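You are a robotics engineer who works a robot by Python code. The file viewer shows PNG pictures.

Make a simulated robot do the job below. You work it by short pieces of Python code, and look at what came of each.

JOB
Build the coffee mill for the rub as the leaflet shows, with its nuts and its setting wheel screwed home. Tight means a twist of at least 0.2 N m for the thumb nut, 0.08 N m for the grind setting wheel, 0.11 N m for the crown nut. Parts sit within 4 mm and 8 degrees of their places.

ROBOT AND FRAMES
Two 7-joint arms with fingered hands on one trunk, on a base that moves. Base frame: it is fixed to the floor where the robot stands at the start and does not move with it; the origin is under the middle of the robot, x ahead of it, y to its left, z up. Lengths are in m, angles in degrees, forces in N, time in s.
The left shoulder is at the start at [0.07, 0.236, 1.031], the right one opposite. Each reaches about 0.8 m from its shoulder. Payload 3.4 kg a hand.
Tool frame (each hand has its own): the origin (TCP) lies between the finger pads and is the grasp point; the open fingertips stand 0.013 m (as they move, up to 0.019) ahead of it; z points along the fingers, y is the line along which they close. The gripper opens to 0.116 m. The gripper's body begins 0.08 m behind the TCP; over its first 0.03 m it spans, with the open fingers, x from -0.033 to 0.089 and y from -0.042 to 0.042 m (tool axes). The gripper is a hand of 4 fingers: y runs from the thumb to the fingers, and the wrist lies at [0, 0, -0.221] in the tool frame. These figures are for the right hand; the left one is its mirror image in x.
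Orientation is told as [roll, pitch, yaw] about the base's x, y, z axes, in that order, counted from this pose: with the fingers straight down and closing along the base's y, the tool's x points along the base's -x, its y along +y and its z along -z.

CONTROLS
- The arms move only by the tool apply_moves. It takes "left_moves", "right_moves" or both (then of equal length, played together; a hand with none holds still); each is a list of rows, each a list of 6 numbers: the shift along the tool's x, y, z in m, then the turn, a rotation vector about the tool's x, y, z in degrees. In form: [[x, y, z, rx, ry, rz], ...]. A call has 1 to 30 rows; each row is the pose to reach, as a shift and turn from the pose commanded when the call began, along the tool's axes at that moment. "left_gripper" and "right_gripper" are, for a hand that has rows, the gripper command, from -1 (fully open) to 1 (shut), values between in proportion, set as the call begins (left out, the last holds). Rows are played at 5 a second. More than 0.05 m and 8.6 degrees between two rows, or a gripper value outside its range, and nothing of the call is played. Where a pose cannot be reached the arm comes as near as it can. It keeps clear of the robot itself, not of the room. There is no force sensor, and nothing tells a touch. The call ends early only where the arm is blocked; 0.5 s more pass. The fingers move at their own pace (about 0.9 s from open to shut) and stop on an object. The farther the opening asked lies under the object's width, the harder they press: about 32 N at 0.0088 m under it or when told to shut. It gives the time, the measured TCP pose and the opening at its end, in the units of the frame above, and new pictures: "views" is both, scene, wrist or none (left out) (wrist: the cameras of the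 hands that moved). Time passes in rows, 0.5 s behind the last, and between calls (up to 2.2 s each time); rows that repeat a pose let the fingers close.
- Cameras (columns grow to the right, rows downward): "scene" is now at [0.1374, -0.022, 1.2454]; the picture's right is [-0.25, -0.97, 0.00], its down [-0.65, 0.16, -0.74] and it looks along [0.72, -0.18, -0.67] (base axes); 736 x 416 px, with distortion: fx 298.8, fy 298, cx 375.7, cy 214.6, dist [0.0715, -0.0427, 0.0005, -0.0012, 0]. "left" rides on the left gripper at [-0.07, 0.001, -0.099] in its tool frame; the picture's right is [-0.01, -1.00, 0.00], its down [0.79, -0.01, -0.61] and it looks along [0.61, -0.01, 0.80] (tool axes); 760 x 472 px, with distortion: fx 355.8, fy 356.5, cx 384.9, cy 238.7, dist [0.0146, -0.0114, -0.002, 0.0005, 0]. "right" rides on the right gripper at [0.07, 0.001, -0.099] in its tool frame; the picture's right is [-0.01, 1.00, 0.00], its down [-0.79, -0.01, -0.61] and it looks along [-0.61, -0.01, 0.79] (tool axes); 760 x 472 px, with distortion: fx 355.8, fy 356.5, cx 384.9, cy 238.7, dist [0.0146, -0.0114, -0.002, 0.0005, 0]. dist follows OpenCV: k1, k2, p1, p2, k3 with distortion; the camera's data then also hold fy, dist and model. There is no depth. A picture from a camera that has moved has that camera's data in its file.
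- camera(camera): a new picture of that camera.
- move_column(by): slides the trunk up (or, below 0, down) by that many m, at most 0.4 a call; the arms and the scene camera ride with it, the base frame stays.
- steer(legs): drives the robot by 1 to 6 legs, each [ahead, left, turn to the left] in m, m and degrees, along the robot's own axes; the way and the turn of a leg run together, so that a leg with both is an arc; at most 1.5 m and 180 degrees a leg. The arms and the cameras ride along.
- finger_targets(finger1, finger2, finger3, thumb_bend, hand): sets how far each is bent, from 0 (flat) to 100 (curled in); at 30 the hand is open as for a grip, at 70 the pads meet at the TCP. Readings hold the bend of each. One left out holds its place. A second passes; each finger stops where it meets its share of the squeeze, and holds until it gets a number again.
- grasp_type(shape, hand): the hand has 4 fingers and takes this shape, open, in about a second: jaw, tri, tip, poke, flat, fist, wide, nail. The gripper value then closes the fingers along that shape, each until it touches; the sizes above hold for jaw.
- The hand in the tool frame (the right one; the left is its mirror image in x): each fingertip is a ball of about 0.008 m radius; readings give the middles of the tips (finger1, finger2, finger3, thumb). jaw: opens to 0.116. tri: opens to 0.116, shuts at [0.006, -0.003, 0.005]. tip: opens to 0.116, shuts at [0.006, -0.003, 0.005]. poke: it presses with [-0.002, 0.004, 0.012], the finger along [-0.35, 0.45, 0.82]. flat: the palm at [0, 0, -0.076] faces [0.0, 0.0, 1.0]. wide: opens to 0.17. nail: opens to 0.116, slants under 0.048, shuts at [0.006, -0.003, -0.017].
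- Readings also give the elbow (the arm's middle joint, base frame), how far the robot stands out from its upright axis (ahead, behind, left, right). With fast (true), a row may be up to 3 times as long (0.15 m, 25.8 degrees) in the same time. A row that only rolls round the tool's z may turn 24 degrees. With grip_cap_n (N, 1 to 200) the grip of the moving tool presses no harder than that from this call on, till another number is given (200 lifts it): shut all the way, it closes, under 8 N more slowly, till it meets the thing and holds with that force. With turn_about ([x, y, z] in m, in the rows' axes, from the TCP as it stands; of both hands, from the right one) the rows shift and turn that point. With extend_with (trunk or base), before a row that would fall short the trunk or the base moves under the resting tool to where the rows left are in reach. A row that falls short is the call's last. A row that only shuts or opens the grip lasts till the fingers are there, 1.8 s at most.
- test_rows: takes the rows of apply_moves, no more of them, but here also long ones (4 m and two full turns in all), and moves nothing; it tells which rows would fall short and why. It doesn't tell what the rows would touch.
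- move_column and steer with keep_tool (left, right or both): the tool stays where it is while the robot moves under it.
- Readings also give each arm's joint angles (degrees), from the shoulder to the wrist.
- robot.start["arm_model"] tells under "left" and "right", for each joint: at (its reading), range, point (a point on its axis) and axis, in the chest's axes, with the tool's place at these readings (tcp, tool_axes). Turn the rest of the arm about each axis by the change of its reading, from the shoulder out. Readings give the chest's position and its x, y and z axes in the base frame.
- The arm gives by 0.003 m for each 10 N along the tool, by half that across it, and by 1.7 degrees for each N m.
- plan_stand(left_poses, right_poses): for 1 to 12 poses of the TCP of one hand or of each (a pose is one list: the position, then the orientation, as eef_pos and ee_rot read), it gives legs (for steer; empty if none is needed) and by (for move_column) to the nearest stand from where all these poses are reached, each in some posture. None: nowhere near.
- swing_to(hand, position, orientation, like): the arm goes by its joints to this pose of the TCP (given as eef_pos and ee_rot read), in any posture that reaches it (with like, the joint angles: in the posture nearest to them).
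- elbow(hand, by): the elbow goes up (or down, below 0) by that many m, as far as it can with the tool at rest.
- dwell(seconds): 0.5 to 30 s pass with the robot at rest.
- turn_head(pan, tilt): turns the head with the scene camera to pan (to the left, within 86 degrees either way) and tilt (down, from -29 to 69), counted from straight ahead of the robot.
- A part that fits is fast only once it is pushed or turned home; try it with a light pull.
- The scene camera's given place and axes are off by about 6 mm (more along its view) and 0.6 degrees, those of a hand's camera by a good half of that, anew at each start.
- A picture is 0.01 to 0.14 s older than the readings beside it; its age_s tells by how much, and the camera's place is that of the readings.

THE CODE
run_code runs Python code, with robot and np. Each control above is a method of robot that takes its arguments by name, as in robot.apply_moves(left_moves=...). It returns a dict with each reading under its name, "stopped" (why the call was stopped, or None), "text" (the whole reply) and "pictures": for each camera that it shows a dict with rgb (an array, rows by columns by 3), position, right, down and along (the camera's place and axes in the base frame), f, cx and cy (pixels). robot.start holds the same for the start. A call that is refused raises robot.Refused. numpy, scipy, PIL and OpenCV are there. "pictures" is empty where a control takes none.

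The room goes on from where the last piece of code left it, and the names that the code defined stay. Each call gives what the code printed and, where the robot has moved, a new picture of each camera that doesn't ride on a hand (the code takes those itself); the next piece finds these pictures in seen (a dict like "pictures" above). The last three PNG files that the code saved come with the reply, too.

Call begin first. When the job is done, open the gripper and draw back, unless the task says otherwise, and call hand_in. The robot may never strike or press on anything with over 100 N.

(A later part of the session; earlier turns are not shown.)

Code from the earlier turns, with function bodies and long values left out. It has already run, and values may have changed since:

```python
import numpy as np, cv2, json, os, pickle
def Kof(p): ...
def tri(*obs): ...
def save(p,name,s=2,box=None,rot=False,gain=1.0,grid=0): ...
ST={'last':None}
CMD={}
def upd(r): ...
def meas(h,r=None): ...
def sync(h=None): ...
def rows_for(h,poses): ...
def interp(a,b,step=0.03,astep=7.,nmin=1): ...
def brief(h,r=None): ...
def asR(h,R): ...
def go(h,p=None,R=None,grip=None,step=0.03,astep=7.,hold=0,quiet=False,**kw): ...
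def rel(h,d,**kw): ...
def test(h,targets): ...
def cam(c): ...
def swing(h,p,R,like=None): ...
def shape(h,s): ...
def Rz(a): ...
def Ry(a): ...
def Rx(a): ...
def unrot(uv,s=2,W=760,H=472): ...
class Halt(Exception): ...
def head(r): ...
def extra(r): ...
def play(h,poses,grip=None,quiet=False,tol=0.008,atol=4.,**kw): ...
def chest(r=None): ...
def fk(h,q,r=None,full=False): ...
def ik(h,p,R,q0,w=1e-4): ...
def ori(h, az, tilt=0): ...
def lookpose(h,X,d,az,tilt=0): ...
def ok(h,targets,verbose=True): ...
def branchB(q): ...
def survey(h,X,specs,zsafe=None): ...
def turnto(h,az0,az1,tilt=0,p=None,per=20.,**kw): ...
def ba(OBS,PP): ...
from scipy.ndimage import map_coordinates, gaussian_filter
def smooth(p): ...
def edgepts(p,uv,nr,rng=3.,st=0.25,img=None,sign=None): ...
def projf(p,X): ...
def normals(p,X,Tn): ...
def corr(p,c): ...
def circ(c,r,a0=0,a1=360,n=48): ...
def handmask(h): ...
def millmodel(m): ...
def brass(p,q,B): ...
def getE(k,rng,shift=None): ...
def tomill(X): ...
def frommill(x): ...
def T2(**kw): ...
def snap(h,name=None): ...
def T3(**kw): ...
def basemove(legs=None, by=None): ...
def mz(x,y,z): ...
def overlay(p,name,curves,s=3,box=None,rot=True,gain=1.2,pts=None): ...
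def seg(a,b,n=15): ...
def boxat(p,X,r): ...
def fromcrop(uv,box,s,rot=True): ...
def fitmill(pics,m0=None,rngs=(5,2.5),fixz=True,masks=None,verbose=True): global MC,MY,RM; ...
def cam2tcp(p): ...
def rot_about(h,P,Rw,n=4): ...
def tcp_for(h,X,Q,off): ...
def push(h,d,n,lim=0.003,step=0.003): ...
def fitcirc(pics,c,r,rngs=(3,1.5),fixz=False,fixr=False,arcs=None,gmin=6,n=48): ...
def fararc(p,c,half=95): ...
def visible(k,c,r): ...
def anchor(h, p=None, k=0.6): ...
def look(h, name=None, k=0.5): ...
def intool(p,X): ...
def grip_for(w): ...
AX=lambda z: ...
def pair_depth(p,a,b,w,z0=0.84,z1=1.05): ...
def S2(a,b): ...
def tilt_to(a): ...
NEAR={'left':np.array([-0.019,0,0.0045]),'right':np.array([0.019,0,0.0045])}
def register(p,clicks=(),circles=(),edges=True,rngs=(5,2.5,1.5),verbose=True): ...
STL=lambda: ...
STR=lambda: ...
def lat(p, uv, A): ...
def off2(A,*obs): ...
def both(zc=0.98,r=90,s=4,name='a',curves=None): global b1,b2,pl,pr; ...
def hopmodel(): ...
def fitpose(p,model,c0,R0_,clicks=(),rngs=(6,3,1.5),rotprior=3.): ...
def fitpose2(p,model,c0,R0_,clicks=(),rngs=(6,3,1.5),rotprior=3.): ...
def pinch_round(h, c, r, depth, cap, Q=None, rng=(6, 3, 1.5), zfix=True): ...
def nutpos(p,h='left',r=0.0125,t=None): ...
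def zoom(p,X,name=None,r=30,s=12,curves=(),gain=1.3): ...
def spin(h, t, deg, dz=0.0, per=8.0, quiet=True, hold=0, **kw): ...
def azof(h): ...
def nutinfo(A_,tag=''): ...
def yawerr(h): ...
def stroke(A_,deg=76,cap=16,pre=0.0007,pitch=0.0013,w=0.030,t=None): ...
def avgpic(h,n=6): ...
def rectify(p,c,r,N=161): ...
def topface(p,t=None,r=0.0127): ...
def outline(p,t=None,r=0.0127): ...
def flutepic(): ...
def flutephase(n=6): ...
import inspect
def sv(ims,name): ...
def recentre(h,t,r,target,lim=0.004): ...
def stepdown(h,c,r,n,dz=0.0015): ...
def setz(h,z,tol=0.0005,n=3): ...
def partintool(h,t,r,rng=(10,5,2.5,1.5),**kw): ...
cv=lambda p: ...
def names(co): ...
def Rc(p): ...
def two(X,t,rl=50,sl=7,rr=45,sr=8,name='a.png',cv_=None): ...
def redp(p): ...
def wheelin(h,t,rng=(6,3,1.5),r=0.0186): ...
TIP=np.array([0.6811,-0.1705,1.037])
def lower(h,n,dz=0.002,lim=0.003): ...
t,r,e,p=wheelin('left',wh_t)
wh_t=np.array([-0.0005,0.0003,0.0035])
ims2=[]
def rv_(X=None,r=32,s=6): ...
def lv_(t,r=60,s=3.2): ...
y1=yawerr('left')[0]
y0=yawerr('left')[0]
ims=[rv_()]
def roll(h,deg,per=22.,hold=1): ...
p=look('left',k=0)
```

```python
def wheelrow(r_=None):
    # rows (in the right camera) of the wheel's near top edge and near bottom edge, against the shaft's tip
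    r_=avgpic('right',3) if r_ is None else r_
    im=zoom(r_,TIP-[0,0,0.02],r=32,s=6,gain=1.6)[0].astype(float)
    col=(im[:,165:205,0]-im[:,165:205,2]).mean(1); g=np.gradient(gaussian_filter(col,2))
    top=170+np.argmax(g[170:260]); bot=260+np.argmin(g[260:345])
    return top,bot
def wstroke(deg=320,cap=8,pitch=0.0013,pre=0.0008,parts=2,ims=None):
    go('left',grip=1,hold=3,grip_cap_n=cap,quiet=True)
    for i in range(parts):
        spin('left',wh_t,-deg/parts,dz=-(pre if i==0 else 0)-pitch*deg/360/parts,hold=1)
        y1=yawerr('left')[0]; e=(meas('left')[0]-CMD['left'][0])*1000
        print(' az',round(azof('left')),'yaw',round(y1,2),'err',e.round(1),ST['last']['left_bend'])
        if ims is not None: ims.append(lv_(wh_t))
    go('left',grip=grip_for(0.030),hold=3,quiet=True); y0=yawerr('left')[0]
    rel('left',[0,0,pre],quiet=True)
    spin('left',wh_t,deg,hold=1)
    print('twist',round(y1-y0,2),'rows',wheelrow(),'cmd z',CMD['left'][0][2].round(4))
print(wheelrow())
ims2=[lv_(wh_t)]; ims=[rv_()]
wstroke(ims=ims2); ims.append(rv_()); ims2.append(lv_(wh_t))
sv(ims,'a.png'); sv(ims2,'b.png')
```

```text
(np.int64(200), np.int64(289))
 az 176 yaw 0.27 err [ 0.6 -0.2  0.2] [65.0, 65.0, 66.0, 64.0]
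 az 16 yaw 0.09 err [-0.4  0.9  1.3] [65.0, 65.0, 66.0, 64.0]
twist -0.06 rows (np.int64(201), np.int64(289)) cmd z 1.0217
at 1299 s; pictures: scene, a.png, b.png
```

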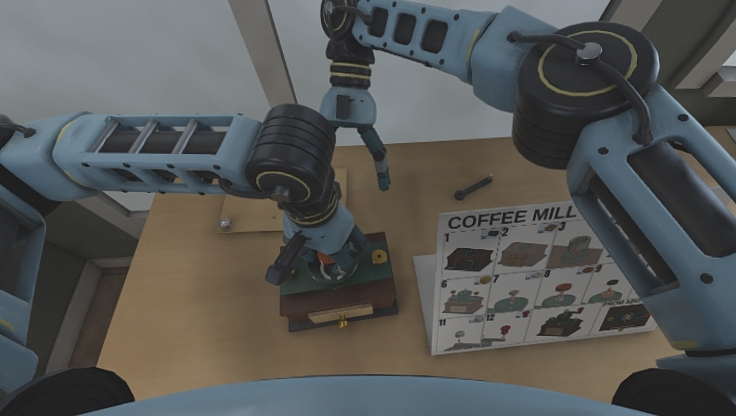

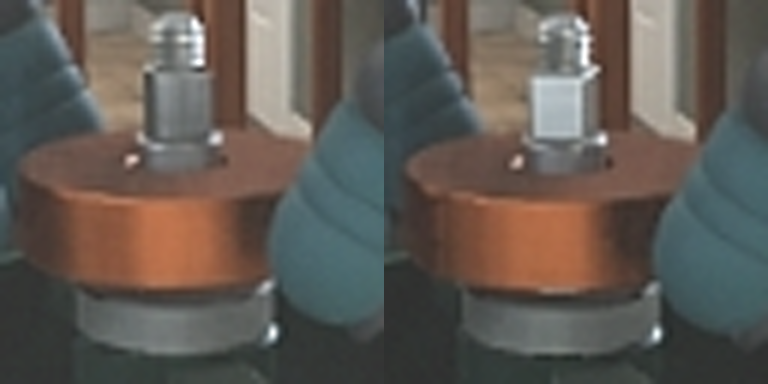

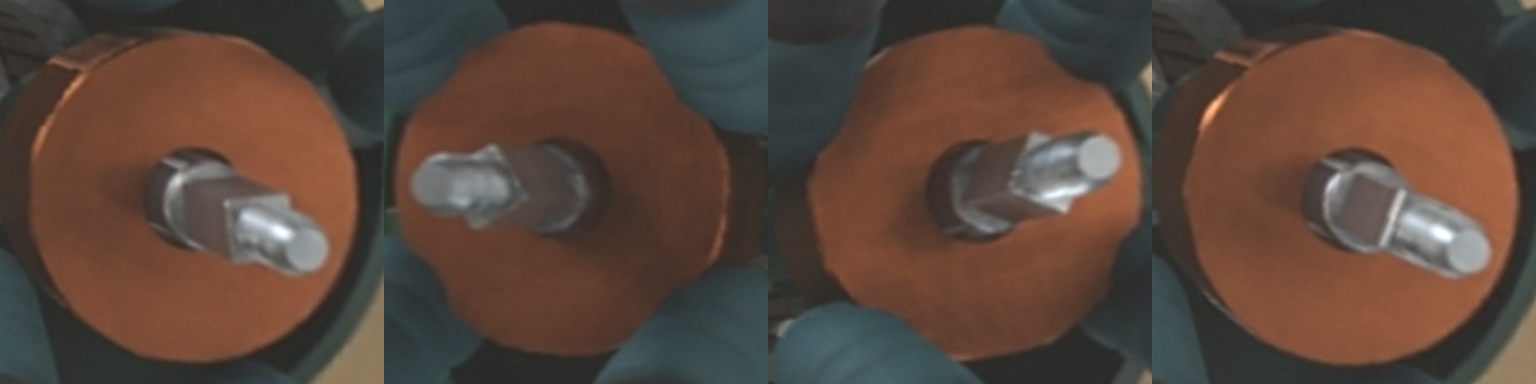

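```python
def sqv(): 
    r_=avgpic('right',2); return zoom(r_,TIP-[0,0,0.02],r=32,s=4,gain=1.6)[0]
def lv2(z=1.031,R=0.012,N=256):
    p=look('left',k=0); c=p['T']+p['TQ']@np.array([wh_t[0],wh_t[1],0]); c[2]=z-(meas('left')[0][2]-CMD['left'][0][2]); im,_=rectify(p,c,R,N=N); return np.clip(im*1.2,0,255).astype(np.uint8)
go('left',grip=1,hold=3,grip_cap_n=12,quiet=True)
push('left',[0,0,-0.003],2,lim=0.005)
ims=[sqv()]; ims2=[lv2()]
for k in range(5):
    spin('left',wh_t,-30,dz=-0.0001,hold=1); print(round(azof('left')),round(yawerr('left')[0],2),((meas('left')[0]-CMD['left'][0])*1000).round(1))
    ims.append(sqv()); ims2.append(lv2())
sv([np.vstack([a,b]) for a,b in zip(ims,ims2)],'a.png')
```

```text
lag mm [-0.7, -1.9]
t=1301.0 left pos=[ 0.6822 -0.1721  1.0206] rot=[0.4, 0.0, 155.1] err_mm=[-0.  -1.3  1.9] erot=[-0.4  0.2  0.1] w=0.0194 bend=[65.0, 67.0, 65.0, 63.0] J=[77.4, 36.2, -82.9, 133.8, -97.7, 96.3, 161.3] stop=None
-54 0.01 [-0.2 -1.3  1.7]
-84 0.14 [-0.2 -1.1  1.7]
-114 0.04 [ 0.2 -0.9  1.8]
-144 0.09 [ 0.2 -1.1  1.7]
-174 0.31 [1.3 0.5 1.7]
at 1308 s; pictures: scene, a.png
```

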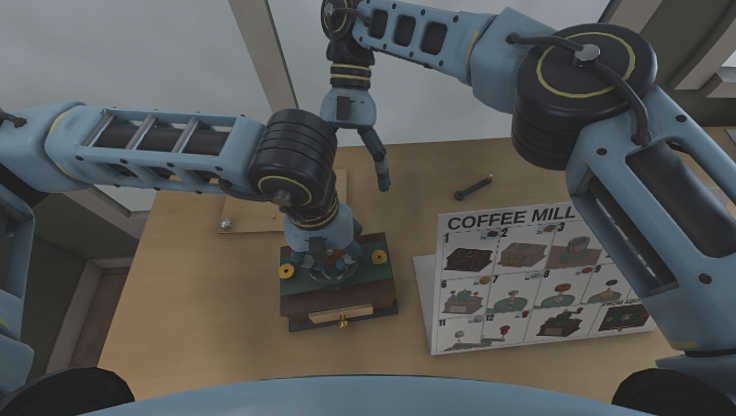

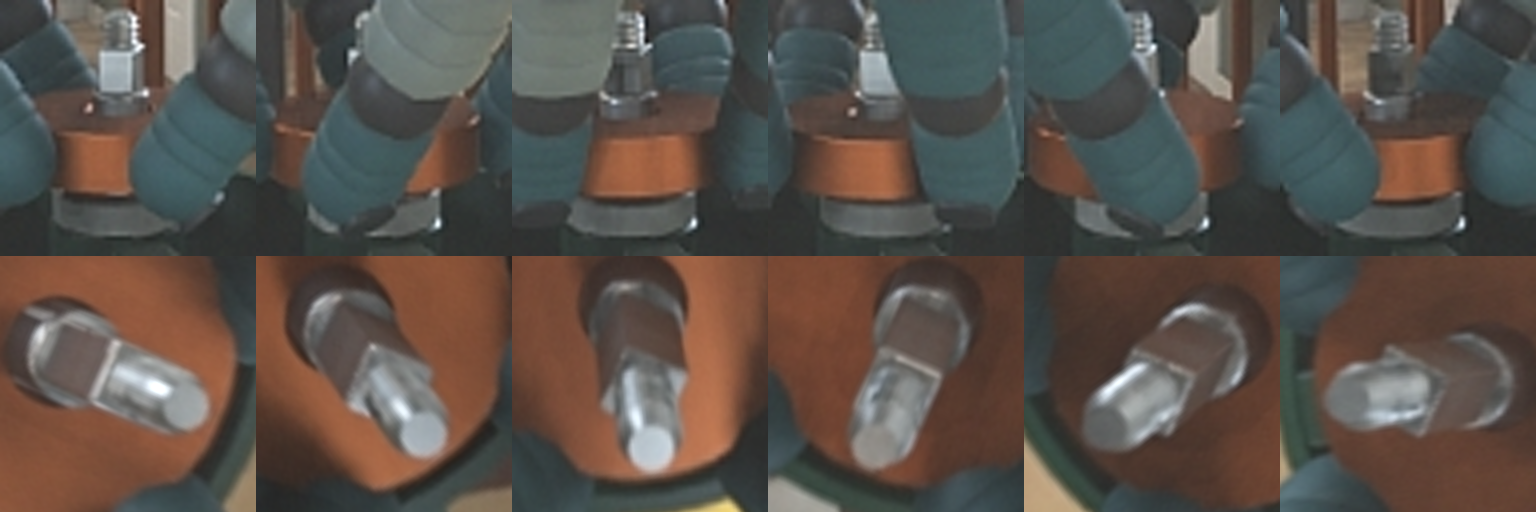

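```python
ims=[];ims2=[]
for k in range(2):
    spin('left',wh_t,-85,dz=-0.0004,hold=1); print(round(azof('left')),round(yawerr('left')[0],2),((meas('left')[0]-CMD['left'][0])*1000).round(1))
    ims.append(sqv()); ims2.append(lv2())
go('left',grip=grip_for(0.030),hold=3,quiet=True); print(round(yawerr('left')[0],2),((meas('left')[0]-CMD['left'][0])*1000).round(1))
ims.append(sqv()); ims2.append(lv2())
rel('left',[0,0,0.0025],quiet=True)
spin('left',wh_t,320,hold=1)
ims.append(sqv()); ims2.append(lv2()); print(wheelrow(),CMD['left'][0],meas('left')[0])
sv([np.vstack([a,b]) for a,b in zip(ims,ims2)],'a.png')
```

```text
101 0.16 [ 0.3 -0.   2.4]
16 -0.23 [ 0.7 -1.4  1.6]
-0.03 [ 0.9 -0.5  1.2]
(np.int64(212), np.int64(301)) [ 0.6822 -0.1708  1.0199] [ 0.6841 -0.1705  1.0195]
at 1324 s; pictures: scene, a.png
```

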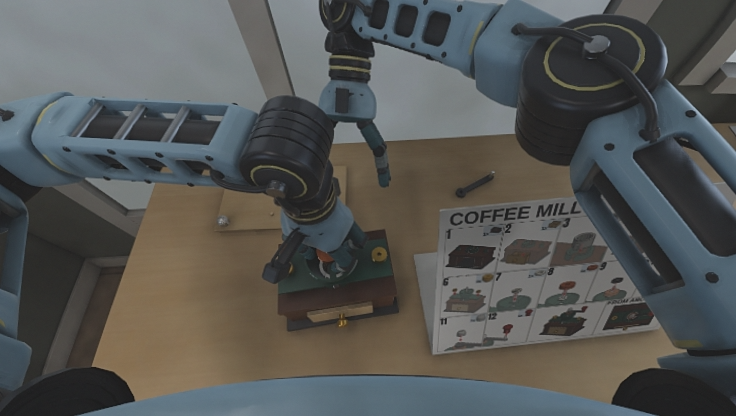

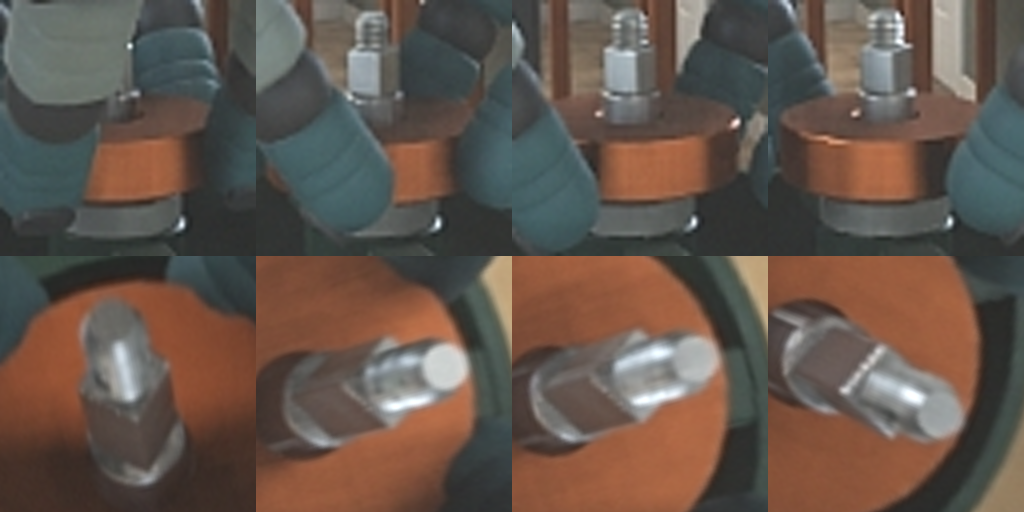

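```python
def wstroke2(deg=320,cap=14,pre=0.003,pitch=0.0015,parts=4):
    ims=[];ims2=[]
    go('left',grip=1,hold=3,grip_cap_n=cap,quiet=True)
    rel('left',[0,0,-pre],step=0.0015,hold=1,quiet=True); ims.append(sqv()); ims2.append(lv2())
    for i in range(parts):
        spin('left',wh_t,-deg/parts,dz=-pitch*deg/360/parts,hold=1)
        y1=yawerr('left')[0]; e=(meas('left')[0]-CMD['left'][0])*1000
        print(' az',round(azof('left')),'yaw',round(y1,2),'err',e.round(1),ST['last']['left_bend'])
        ims.append(sqv()); ims2.append(lv2())
    rel('left',[0,0,pre],hold=1,quiet=True)
    go('left',grip=grip_for(0.030),hold=3,quiet=True); y0=yawerr('left')[0]
    spin('left',wh_t,deg,hold=1); ims.append(sqv()); ims2.append(lv2())
    print('free yaw',round(y0,2),'rows',wheelrow(),'cmd z',CMD['left'][0][2].round(4),meas('left')[0][2])
    sv([np.vstack([a,b]) for a,b in zip(ims,ims2)],'a.png')
wstroke2()
```

```text
az -104 yaw -0.07 err [2.3 1.1 1.4] [66.0, 66.0, 66.0, 65.0]
 az 176 yaw -0.12 err [3.1 0.5 1.4] [66.0, 66.0, 66.0, 65.0]
 az 96 yaw 0.04 err [ 1.3 -0.6  1.6] [65.0, 66.0, 66.0, 65.0]
 az 16 yaw 0.17 err [ 0.4 -1.8  1.2] [66.0, 66.0, 66.0, 65.0]
free yaw 0.18 rows (np.int64(223), np.int64(309)) cmd z 1.0186 1.0191
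at 1350 s; pictures: scene, a.png
```

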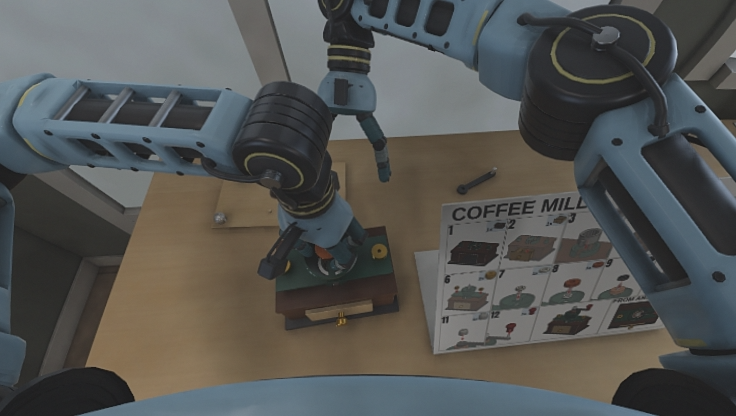

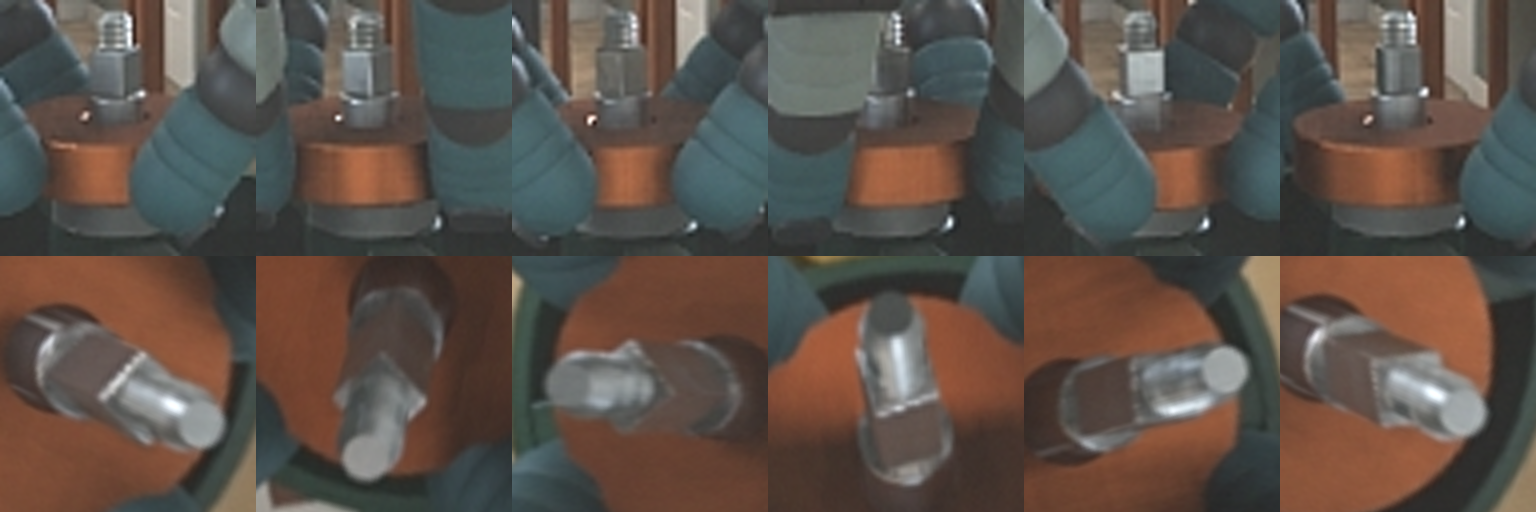

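```python
rel('left',[0,0,0.0005],quiet=True)
wstroke2(cap=20,pre=0.0045,pitch=0.001,parts=4)
r_=avgpic('right',6); sv([zoom(r_,TIP-[0,0,0.025],r=40,s=10,gain=1.9)[0]],'b.png')
```

```text
az -104 yaw 0.22 err [ 1.1 -1.1  1.6] [66.0, 67.0, 67.0, 64.0]
 az 176 yaw 0.26 err [-0.4  0.4  3.2] [66.0, 67.0, 67.0, 64.0]
 az 96 yaw 0.18 err [ 0.7 -0.7  2.7] [66.0, 67.0, 67.0, 64.0]
 az 16 yaw 0.13 err [-0.5 -0.2  4.4] [66.0, 67.0, 67.0, 64.0]
free yaw 0.09 rows (np.int64(225), np.int64(314)) cmd z 1.0182 1.019
at 1376 s; pictures: scene, a.png, b.png
```

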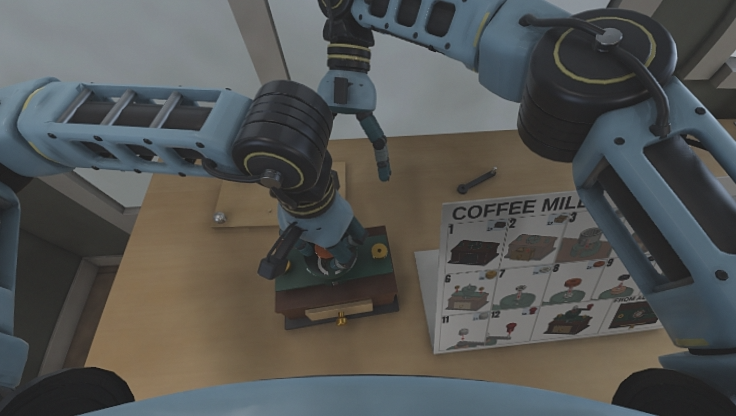

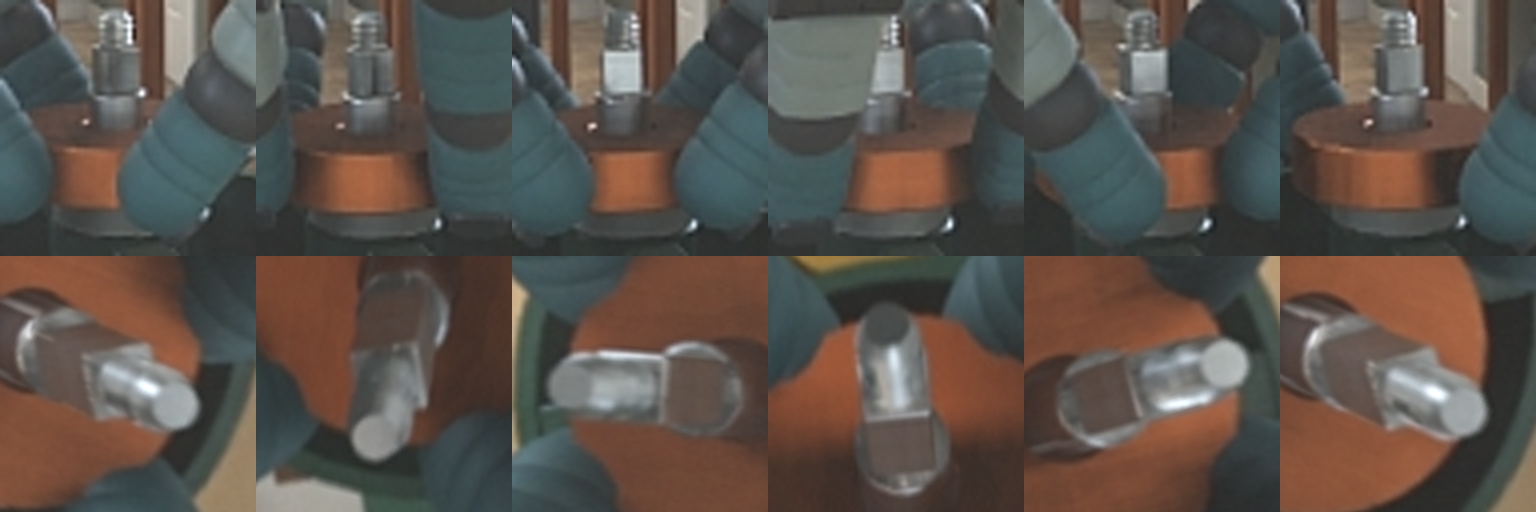

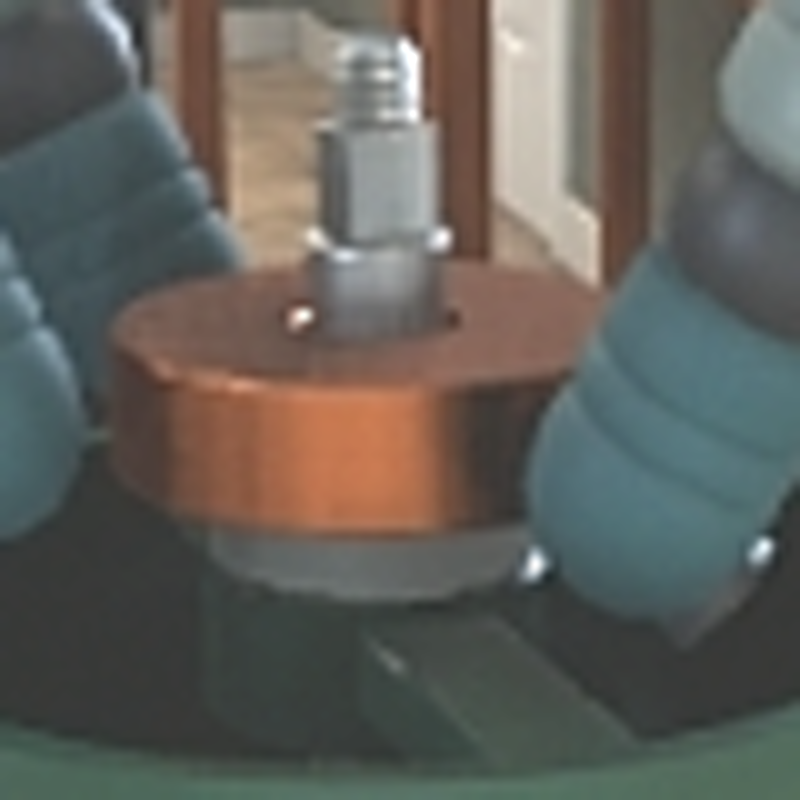

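```python
AXC=CMD['left'][0]+CMD['left'][1]@wh_t; print('axis (left cmd frame)',AXC)
rel('left',[0,0,0.03],step=0.01,quiet=True); rel('left',[0,0,0.05],step=0.025,quiet=True)
Wc=np.array([0.682,-0.1708,1.0115])
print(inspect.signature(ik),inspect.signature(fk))
for azb in (130,140,150):
    for tl in (-60,-68,-75):
        Qb=ori('right',azb,tl); P=tcp_for('right',Wc,Qb,NEAR['right'])
        print(azb,tl,P.round(3),Qb[:,2].round(2),ok('right',[(P-0.07*Qb[:,2],Qb),(P,Qb)]))
```

```text
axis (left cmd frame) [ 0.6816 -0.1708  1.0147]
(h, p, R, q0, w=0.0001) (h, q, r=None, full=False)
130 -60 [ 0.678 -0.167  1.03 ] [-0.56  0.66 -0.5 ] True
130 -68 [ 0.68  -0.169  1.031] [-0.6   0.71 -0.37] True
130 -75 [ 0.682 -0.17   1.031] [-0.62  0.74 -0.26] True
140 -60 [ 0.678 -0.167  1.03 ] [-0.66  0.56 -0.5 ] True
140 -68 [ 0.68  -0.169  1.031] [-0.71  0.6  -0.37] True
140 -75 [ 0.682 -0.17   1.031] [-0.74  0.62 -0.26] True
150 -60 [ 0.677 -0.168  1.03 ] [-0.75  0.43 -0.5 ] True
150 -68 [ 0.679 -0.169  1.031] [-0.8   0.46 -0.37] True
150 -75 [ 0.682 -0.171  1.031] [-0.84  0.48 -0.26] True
at 1378 s; pictures: scene
```

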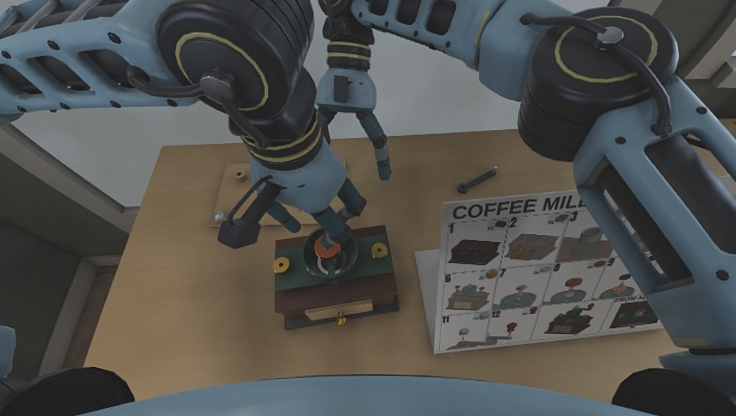

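```python
FAR={'left':np.array([0.019,0.0,0.004]),'right':np.array([-0.019,0.0,0.004])}
Qa=ori('left',-80)
go('left',tcp_for('left',AXC+[0,0,0.055],Qa,np.array([0,0,0.004])),Qa,grip=grip_for(0.020),hold=2,grip_cap_n=200)
p=avgpic('left',4); 
c=np.r_[AXC[:2],1.030]; im,R=rectify(p,c,0.012,N=600); print(R)
sv([np.clip(im*1.2,0,255),zoom(p,c,r=40,s=7)[0]],'a.png')
```

```text
t=1380.4 left pos=[ 0.6817 -0.171   1.0745] rot=[0.1, 0.3, 100.0] err_mm=[ 0.1 -0.2  0.8] erot=[-0.3  0.  -0. ] w=0.0185 bend=[63.0, 63.0, 63.0, 64.0] J=[91.7, 35.4, -77.7, 132.6, -80.2, 98.5, 107.9] stop=None
[[0.017  0.0169 0.0169 ... 0.0169 0.0169 0.017 ]
 [0.0169 0.0169 0.0169 ... 0.0169 0.0169 0.0169]
 [0.0169 0.0169 0.0169 ... 0.0169 0.0169 0.0169]
 ...
 [0.0169 0.0169 0.0169 ... 0.0169 0.0169 0.0169]
 [0.0169 0.0169 0.0169 ... 0.0169 0.0169 0.0169]
 [0.017  0.0169 0.0169 ... 0.0169 0.0169 0.017 ]]
at 1380 s; pictures: scene, a.png
```

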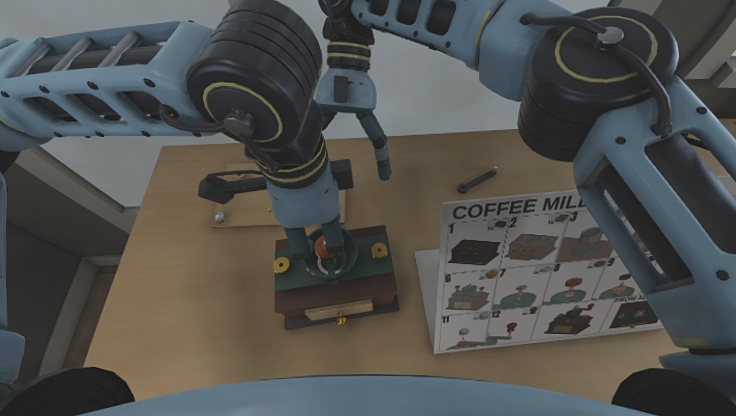

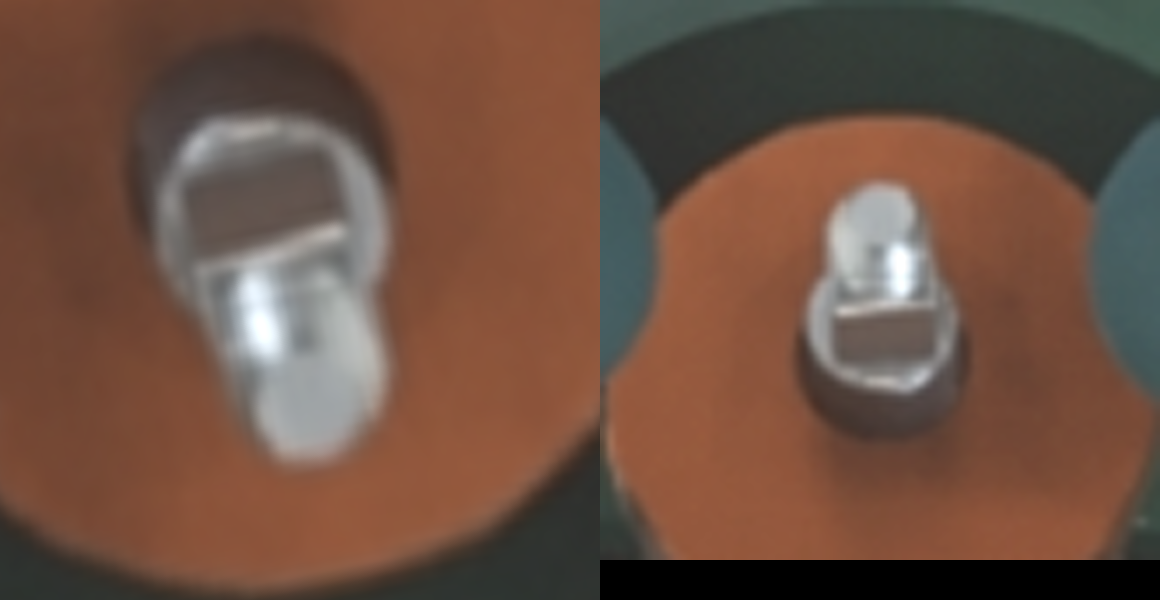

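```python
Qa=ori('left',-75)
go('left',tcp_for('left',AXC+[0,0,0.04],Qa,FAR['left']),Qa,hold=1,quiet=True)
go('left',tcp_for('left',AXC+[0,0,0.013],Qa,FAR['left']),Qa,step=0.007,hold=2)
p,r_,bx,bx2=two(TIP-[0,0,0.012],FAR['left'],rl=50,sl=7,rr=45,sr=8)
print(ST['last']['left_fingertips'])
```

```text
t=1382.4 left pos=[ 0.6772 -0.1523  1.0332] rot=[0.1, 0.5, 105.0] err_mm=[0.5 0.2 1.5] erot=[-0.5 -0.  -0. ] w=0.0185 bend=[63.0, 63.0, 63.0, 64.0] J=[88.8, 40.7, -83.4, 136.9, -86.7, 94.3, 111.0] stop=None
[[-0.0188, 0.0182, 0.0044], [0.019, 0.0176, 0.005], [0.0184, -0.0179, 0.0045], [-0.0173, -0.0183, 0.0051]]
at 1382 s; pictures: scene, a.png
```

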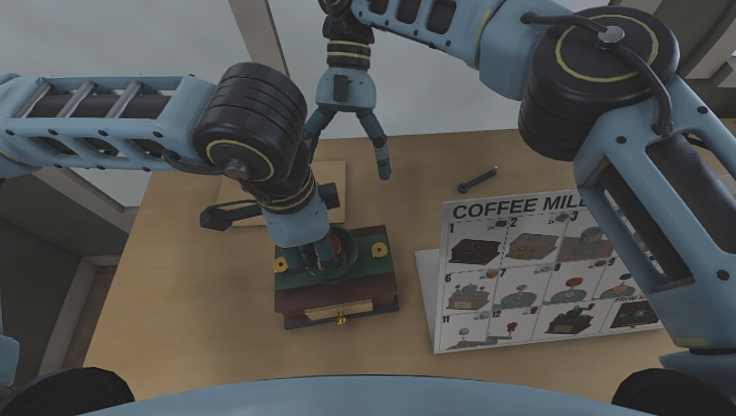

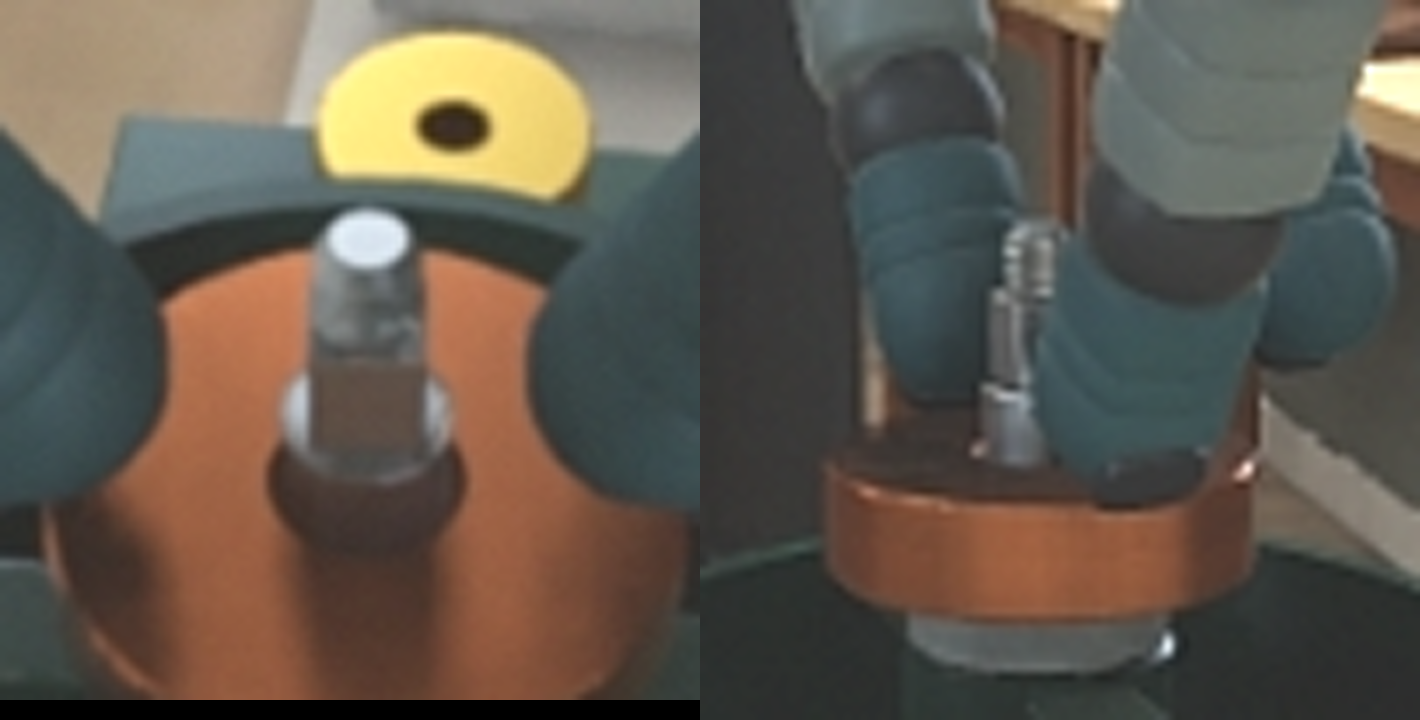

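```python
rel('left',Qa@np.array([0,0.0011,0])+[0,0,0.0005],hold=1,quiet=True)
go('left',grip=1,hold=4,grip_cap_n=200); print(ST['last']['left_fingertips'])
p,r_,bx,bx2=two(TIP-[0,0,0.012],FAR['left'],rl=70,sl=5,rr=45,sr=8)
sq_t=np.array([0.019,0.0,0.004])
y0=yawerr('left')[0]
spin('left',sq_t,18,hold=1,quiet=False); print(y0,yawerr('left')[0],ST['last']['left_fingertips'])
p,r_,bx,bx2=two(TIP-[0,0,0.012],FAR['left'],rl=70,sl=5,rr=45,sr=8,name='b.png')
```

```text
t=1385.2 left pos=[ 0.6762 -0.1535  1.0326] rot=[0.1, 0.5, 104.9] err_mm=[ 0.5 -0.7  0.4] erot=[-0.5 -0.  -0.1] w=0.0 bend=[71.0, 71.0, 69.0, 70.0] J=[88.7, 40.6, -83.4, 137.0, -86.6, 94.3, 111.2] stop=None
[[-0.0187, 0.0061, 0.0046], [0.0193, 0.0063, 0.004], [0.0191, -0.0117, 0.0026], [-0.0181, -0.0045, 0.0038]]
t=1386.7 left pos=[ 0.6715 -0.1571  1.0328] rot=[0.4, 0.3, 122.8] err_mm=[ 1.3 -1.9  0.6] erot=[-0.5  0.2 -0.2] w=0.0 bend=[71.0, 71.0, 69.0, 71.0] J=[88.8, 40.0, -83.4, 137.7, -86.3, 94.2, 130.4] stop=None
-0.09131975092424001 -0.16745470872561202 [[-0.0187, 0.0061, 0.0046], [0.0193, 0.0063, 0.004], [0.0191, -0.0098, 0.0031], [-0.0183, -0.003, 0.0032]]
at 1387 s; pictures: scene, a.png, b.png
```

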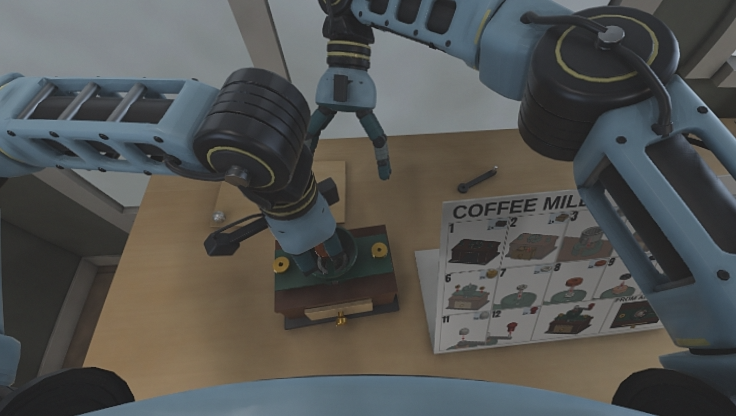

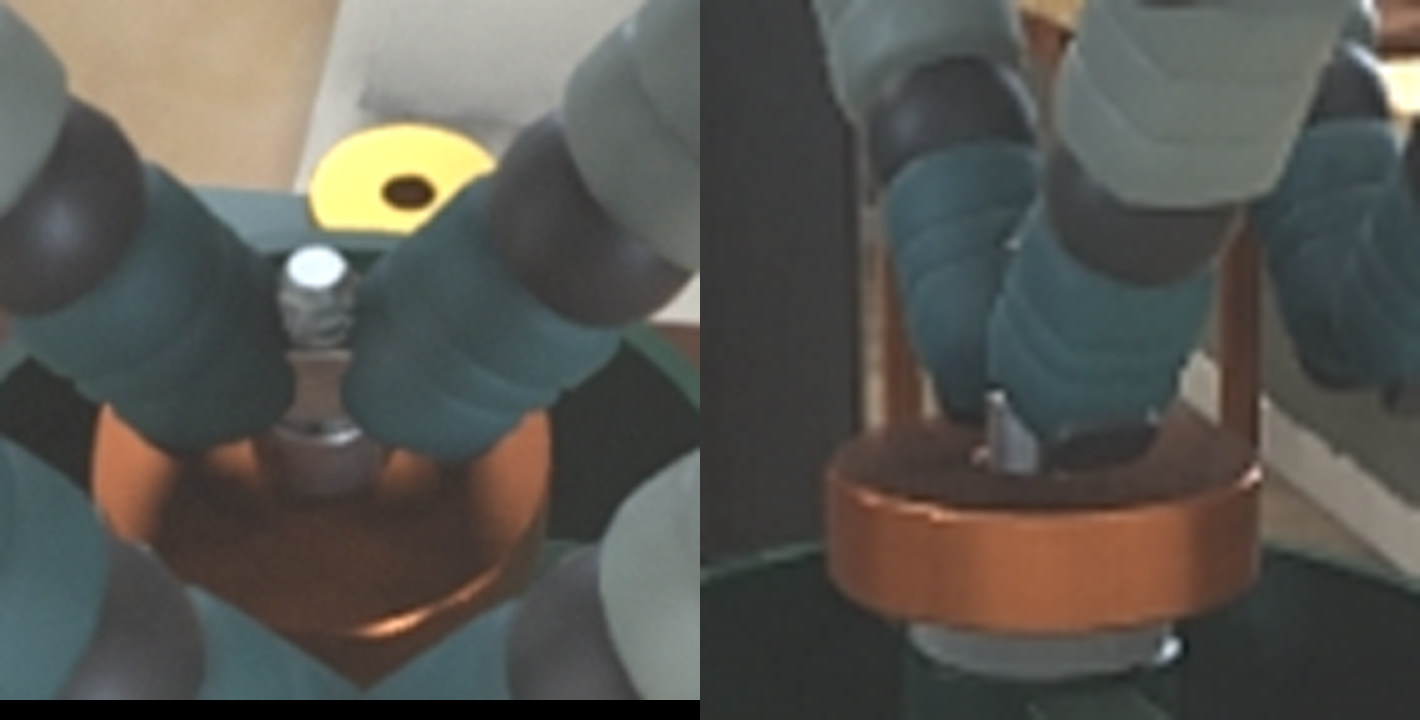

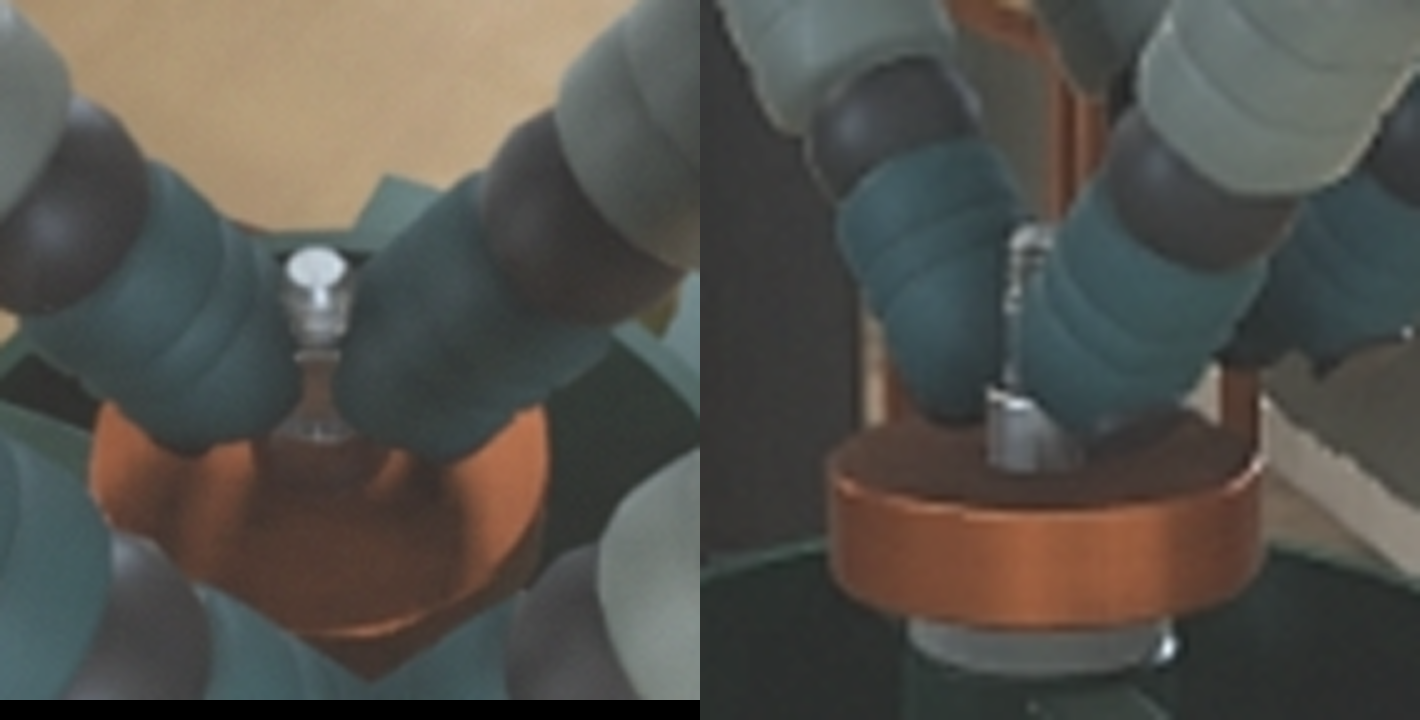

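```python
sq_t=np.array([0.019,-0.0017,0.004])
LA=np.array([0.703,-0.328,1.104]); LB=np.array([0.755,-0.755,1.104])
def leafclear():
    el=np.array(ST['last']['right_elbow']); p_,Q_=meas('right'); wr=p_-0.221*Q_[:,2]; ch=np.array(ST['last']['chest position']); sh=ch+[0.07,-0.236,0]
    E=LA+np.linspace(0,1,60)[:,None]*(LB-LA); out=[]
    for a,b in ((sh,el),(el,wr),(wr,p_)):
        S_=a+np.linspace(0,1,30)[:,None]*(b-a); out.append(round(float(np.linalg.norm(S_[:,None]-E[None],axis=2).min()),3))
    print('elbow',el,'clear',out)
Qb=ori('right',148,-70); Pb=tcp_for('right',Wc,Qb,NEAR['right'])
leafclear()
go('right',(CMD['right'][0]+Pb-0.11*Qb[:,2])/2+[0.005,0,0.005],ori('right',160,-55),step=0.015,grip_cap_n=200); leafclear()
go('right',Pb-0.11*Qb[:,2],Qb,step=0.015); leafclear()
go('right',Pb-0.065*Qb[:,2],Qb,step=0.012,hold=2); leafclear()
r_=look('right',k=0); overlay
sv([zoom(r_,Wc,r=200,s=2,gain=1.5,curves=[circ(Wc+[0,0,0.005],0.0187)[0],circ(Wc-[0,0,0.005],0.0187)[0]])[0]],'a.png')
```

```text
elbow [ 0.7217 -0.4172  1.2526] clear [0.147, 0.148, 0.18]
t=1387.9 right pos=[ 0.7914 -0.2093  1.0632] rot=[0.5, -54.8, 159.8] err_mm=[-0.4 -1.2  0.2] erot=[-0.3 -0.1  0.2] w=0.1158 bend=[30.0, 30.0, 30.0, 30.0] J=[91.6, 3.4, -102.3, 49.9, -30.8, 104.4, -21.3] stop=None
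elbow [ 0.7293 -0.4675  1.2313] clear [0.127, 0.127, 0.154]
t=1389.0 right pos=[ 0.7675 -0.2245  1.0699] rot=[0.6, -69.9, 147.5] err_mm=[-0.2 -0.1  1.4] erot=[-0.2  0.   0.1] w=0.1158 bend=[30.0, 30.0, 30.0, 30.0] J=[85.7, 18.6, -99.0, 66.5, -21.4, 95.1, -13.7] stop=None
elbow [ 0.7208 -0.5396  1.2087] clear [0.105, 0.1, 0.126]
t=1390.3 right pos=[ 0.7331 -0.2016  1.0551] rot=[0.7, -70.1, 147.2] err_mm=[1.2 0.4 2. ] erot=[-0.1  0.2 -0.1] w=0.1158 bend=[30.0, 30.0, 30.0, 30.0] J=[84.3, 19.4, -100.4, 75.2, -22.0, 86.8, -12.7] stop=None
elbow [ 0.7176 -0.5432  1.2   ] clear [0.097, 0.088, 0.127]
at 1390 s; pictures: scene, a.png
```

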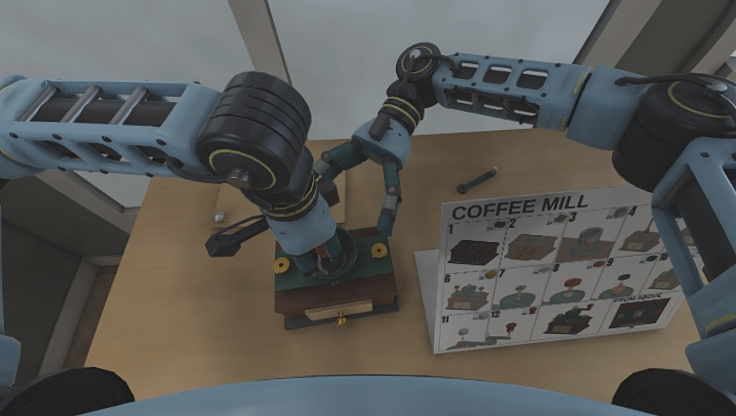

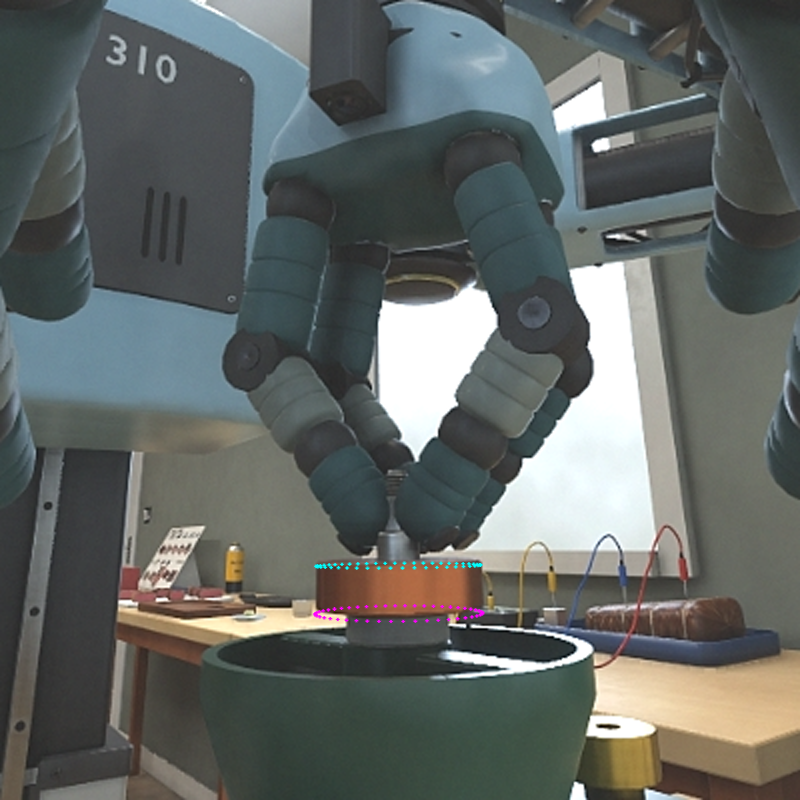

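```python
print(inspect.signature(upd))
r=robot.elbow(hand='right',by=0.06); upd(r); print(r['stopped']); leafclear()
r=robot.finger_targets(finger1=48,finger2=17,finger3=17,thumb_bend=48,hand='right'); upd(r)
print(r['stopped'],r['right_bend'],r['right_fingertips'], (meas('right')[0]-CMD['right'][0])*1000)
print(ok('right',[(Pb-0.03*Qb[:,2],Qb),(Pb,Qb)]))
r_=look('right',k=0); save(r_,'a.png',rot=True,gain=1.3)
```

```text
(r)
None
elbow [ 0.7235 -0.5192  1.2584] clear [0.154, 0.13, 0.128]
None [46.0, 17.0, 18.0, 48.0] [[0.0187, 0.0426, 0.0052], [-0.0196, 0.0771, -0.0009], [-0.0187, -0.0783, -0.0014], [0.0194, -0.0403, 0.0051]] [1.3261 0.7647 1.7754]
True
at 1393 s; pictures: scene, a.png
```

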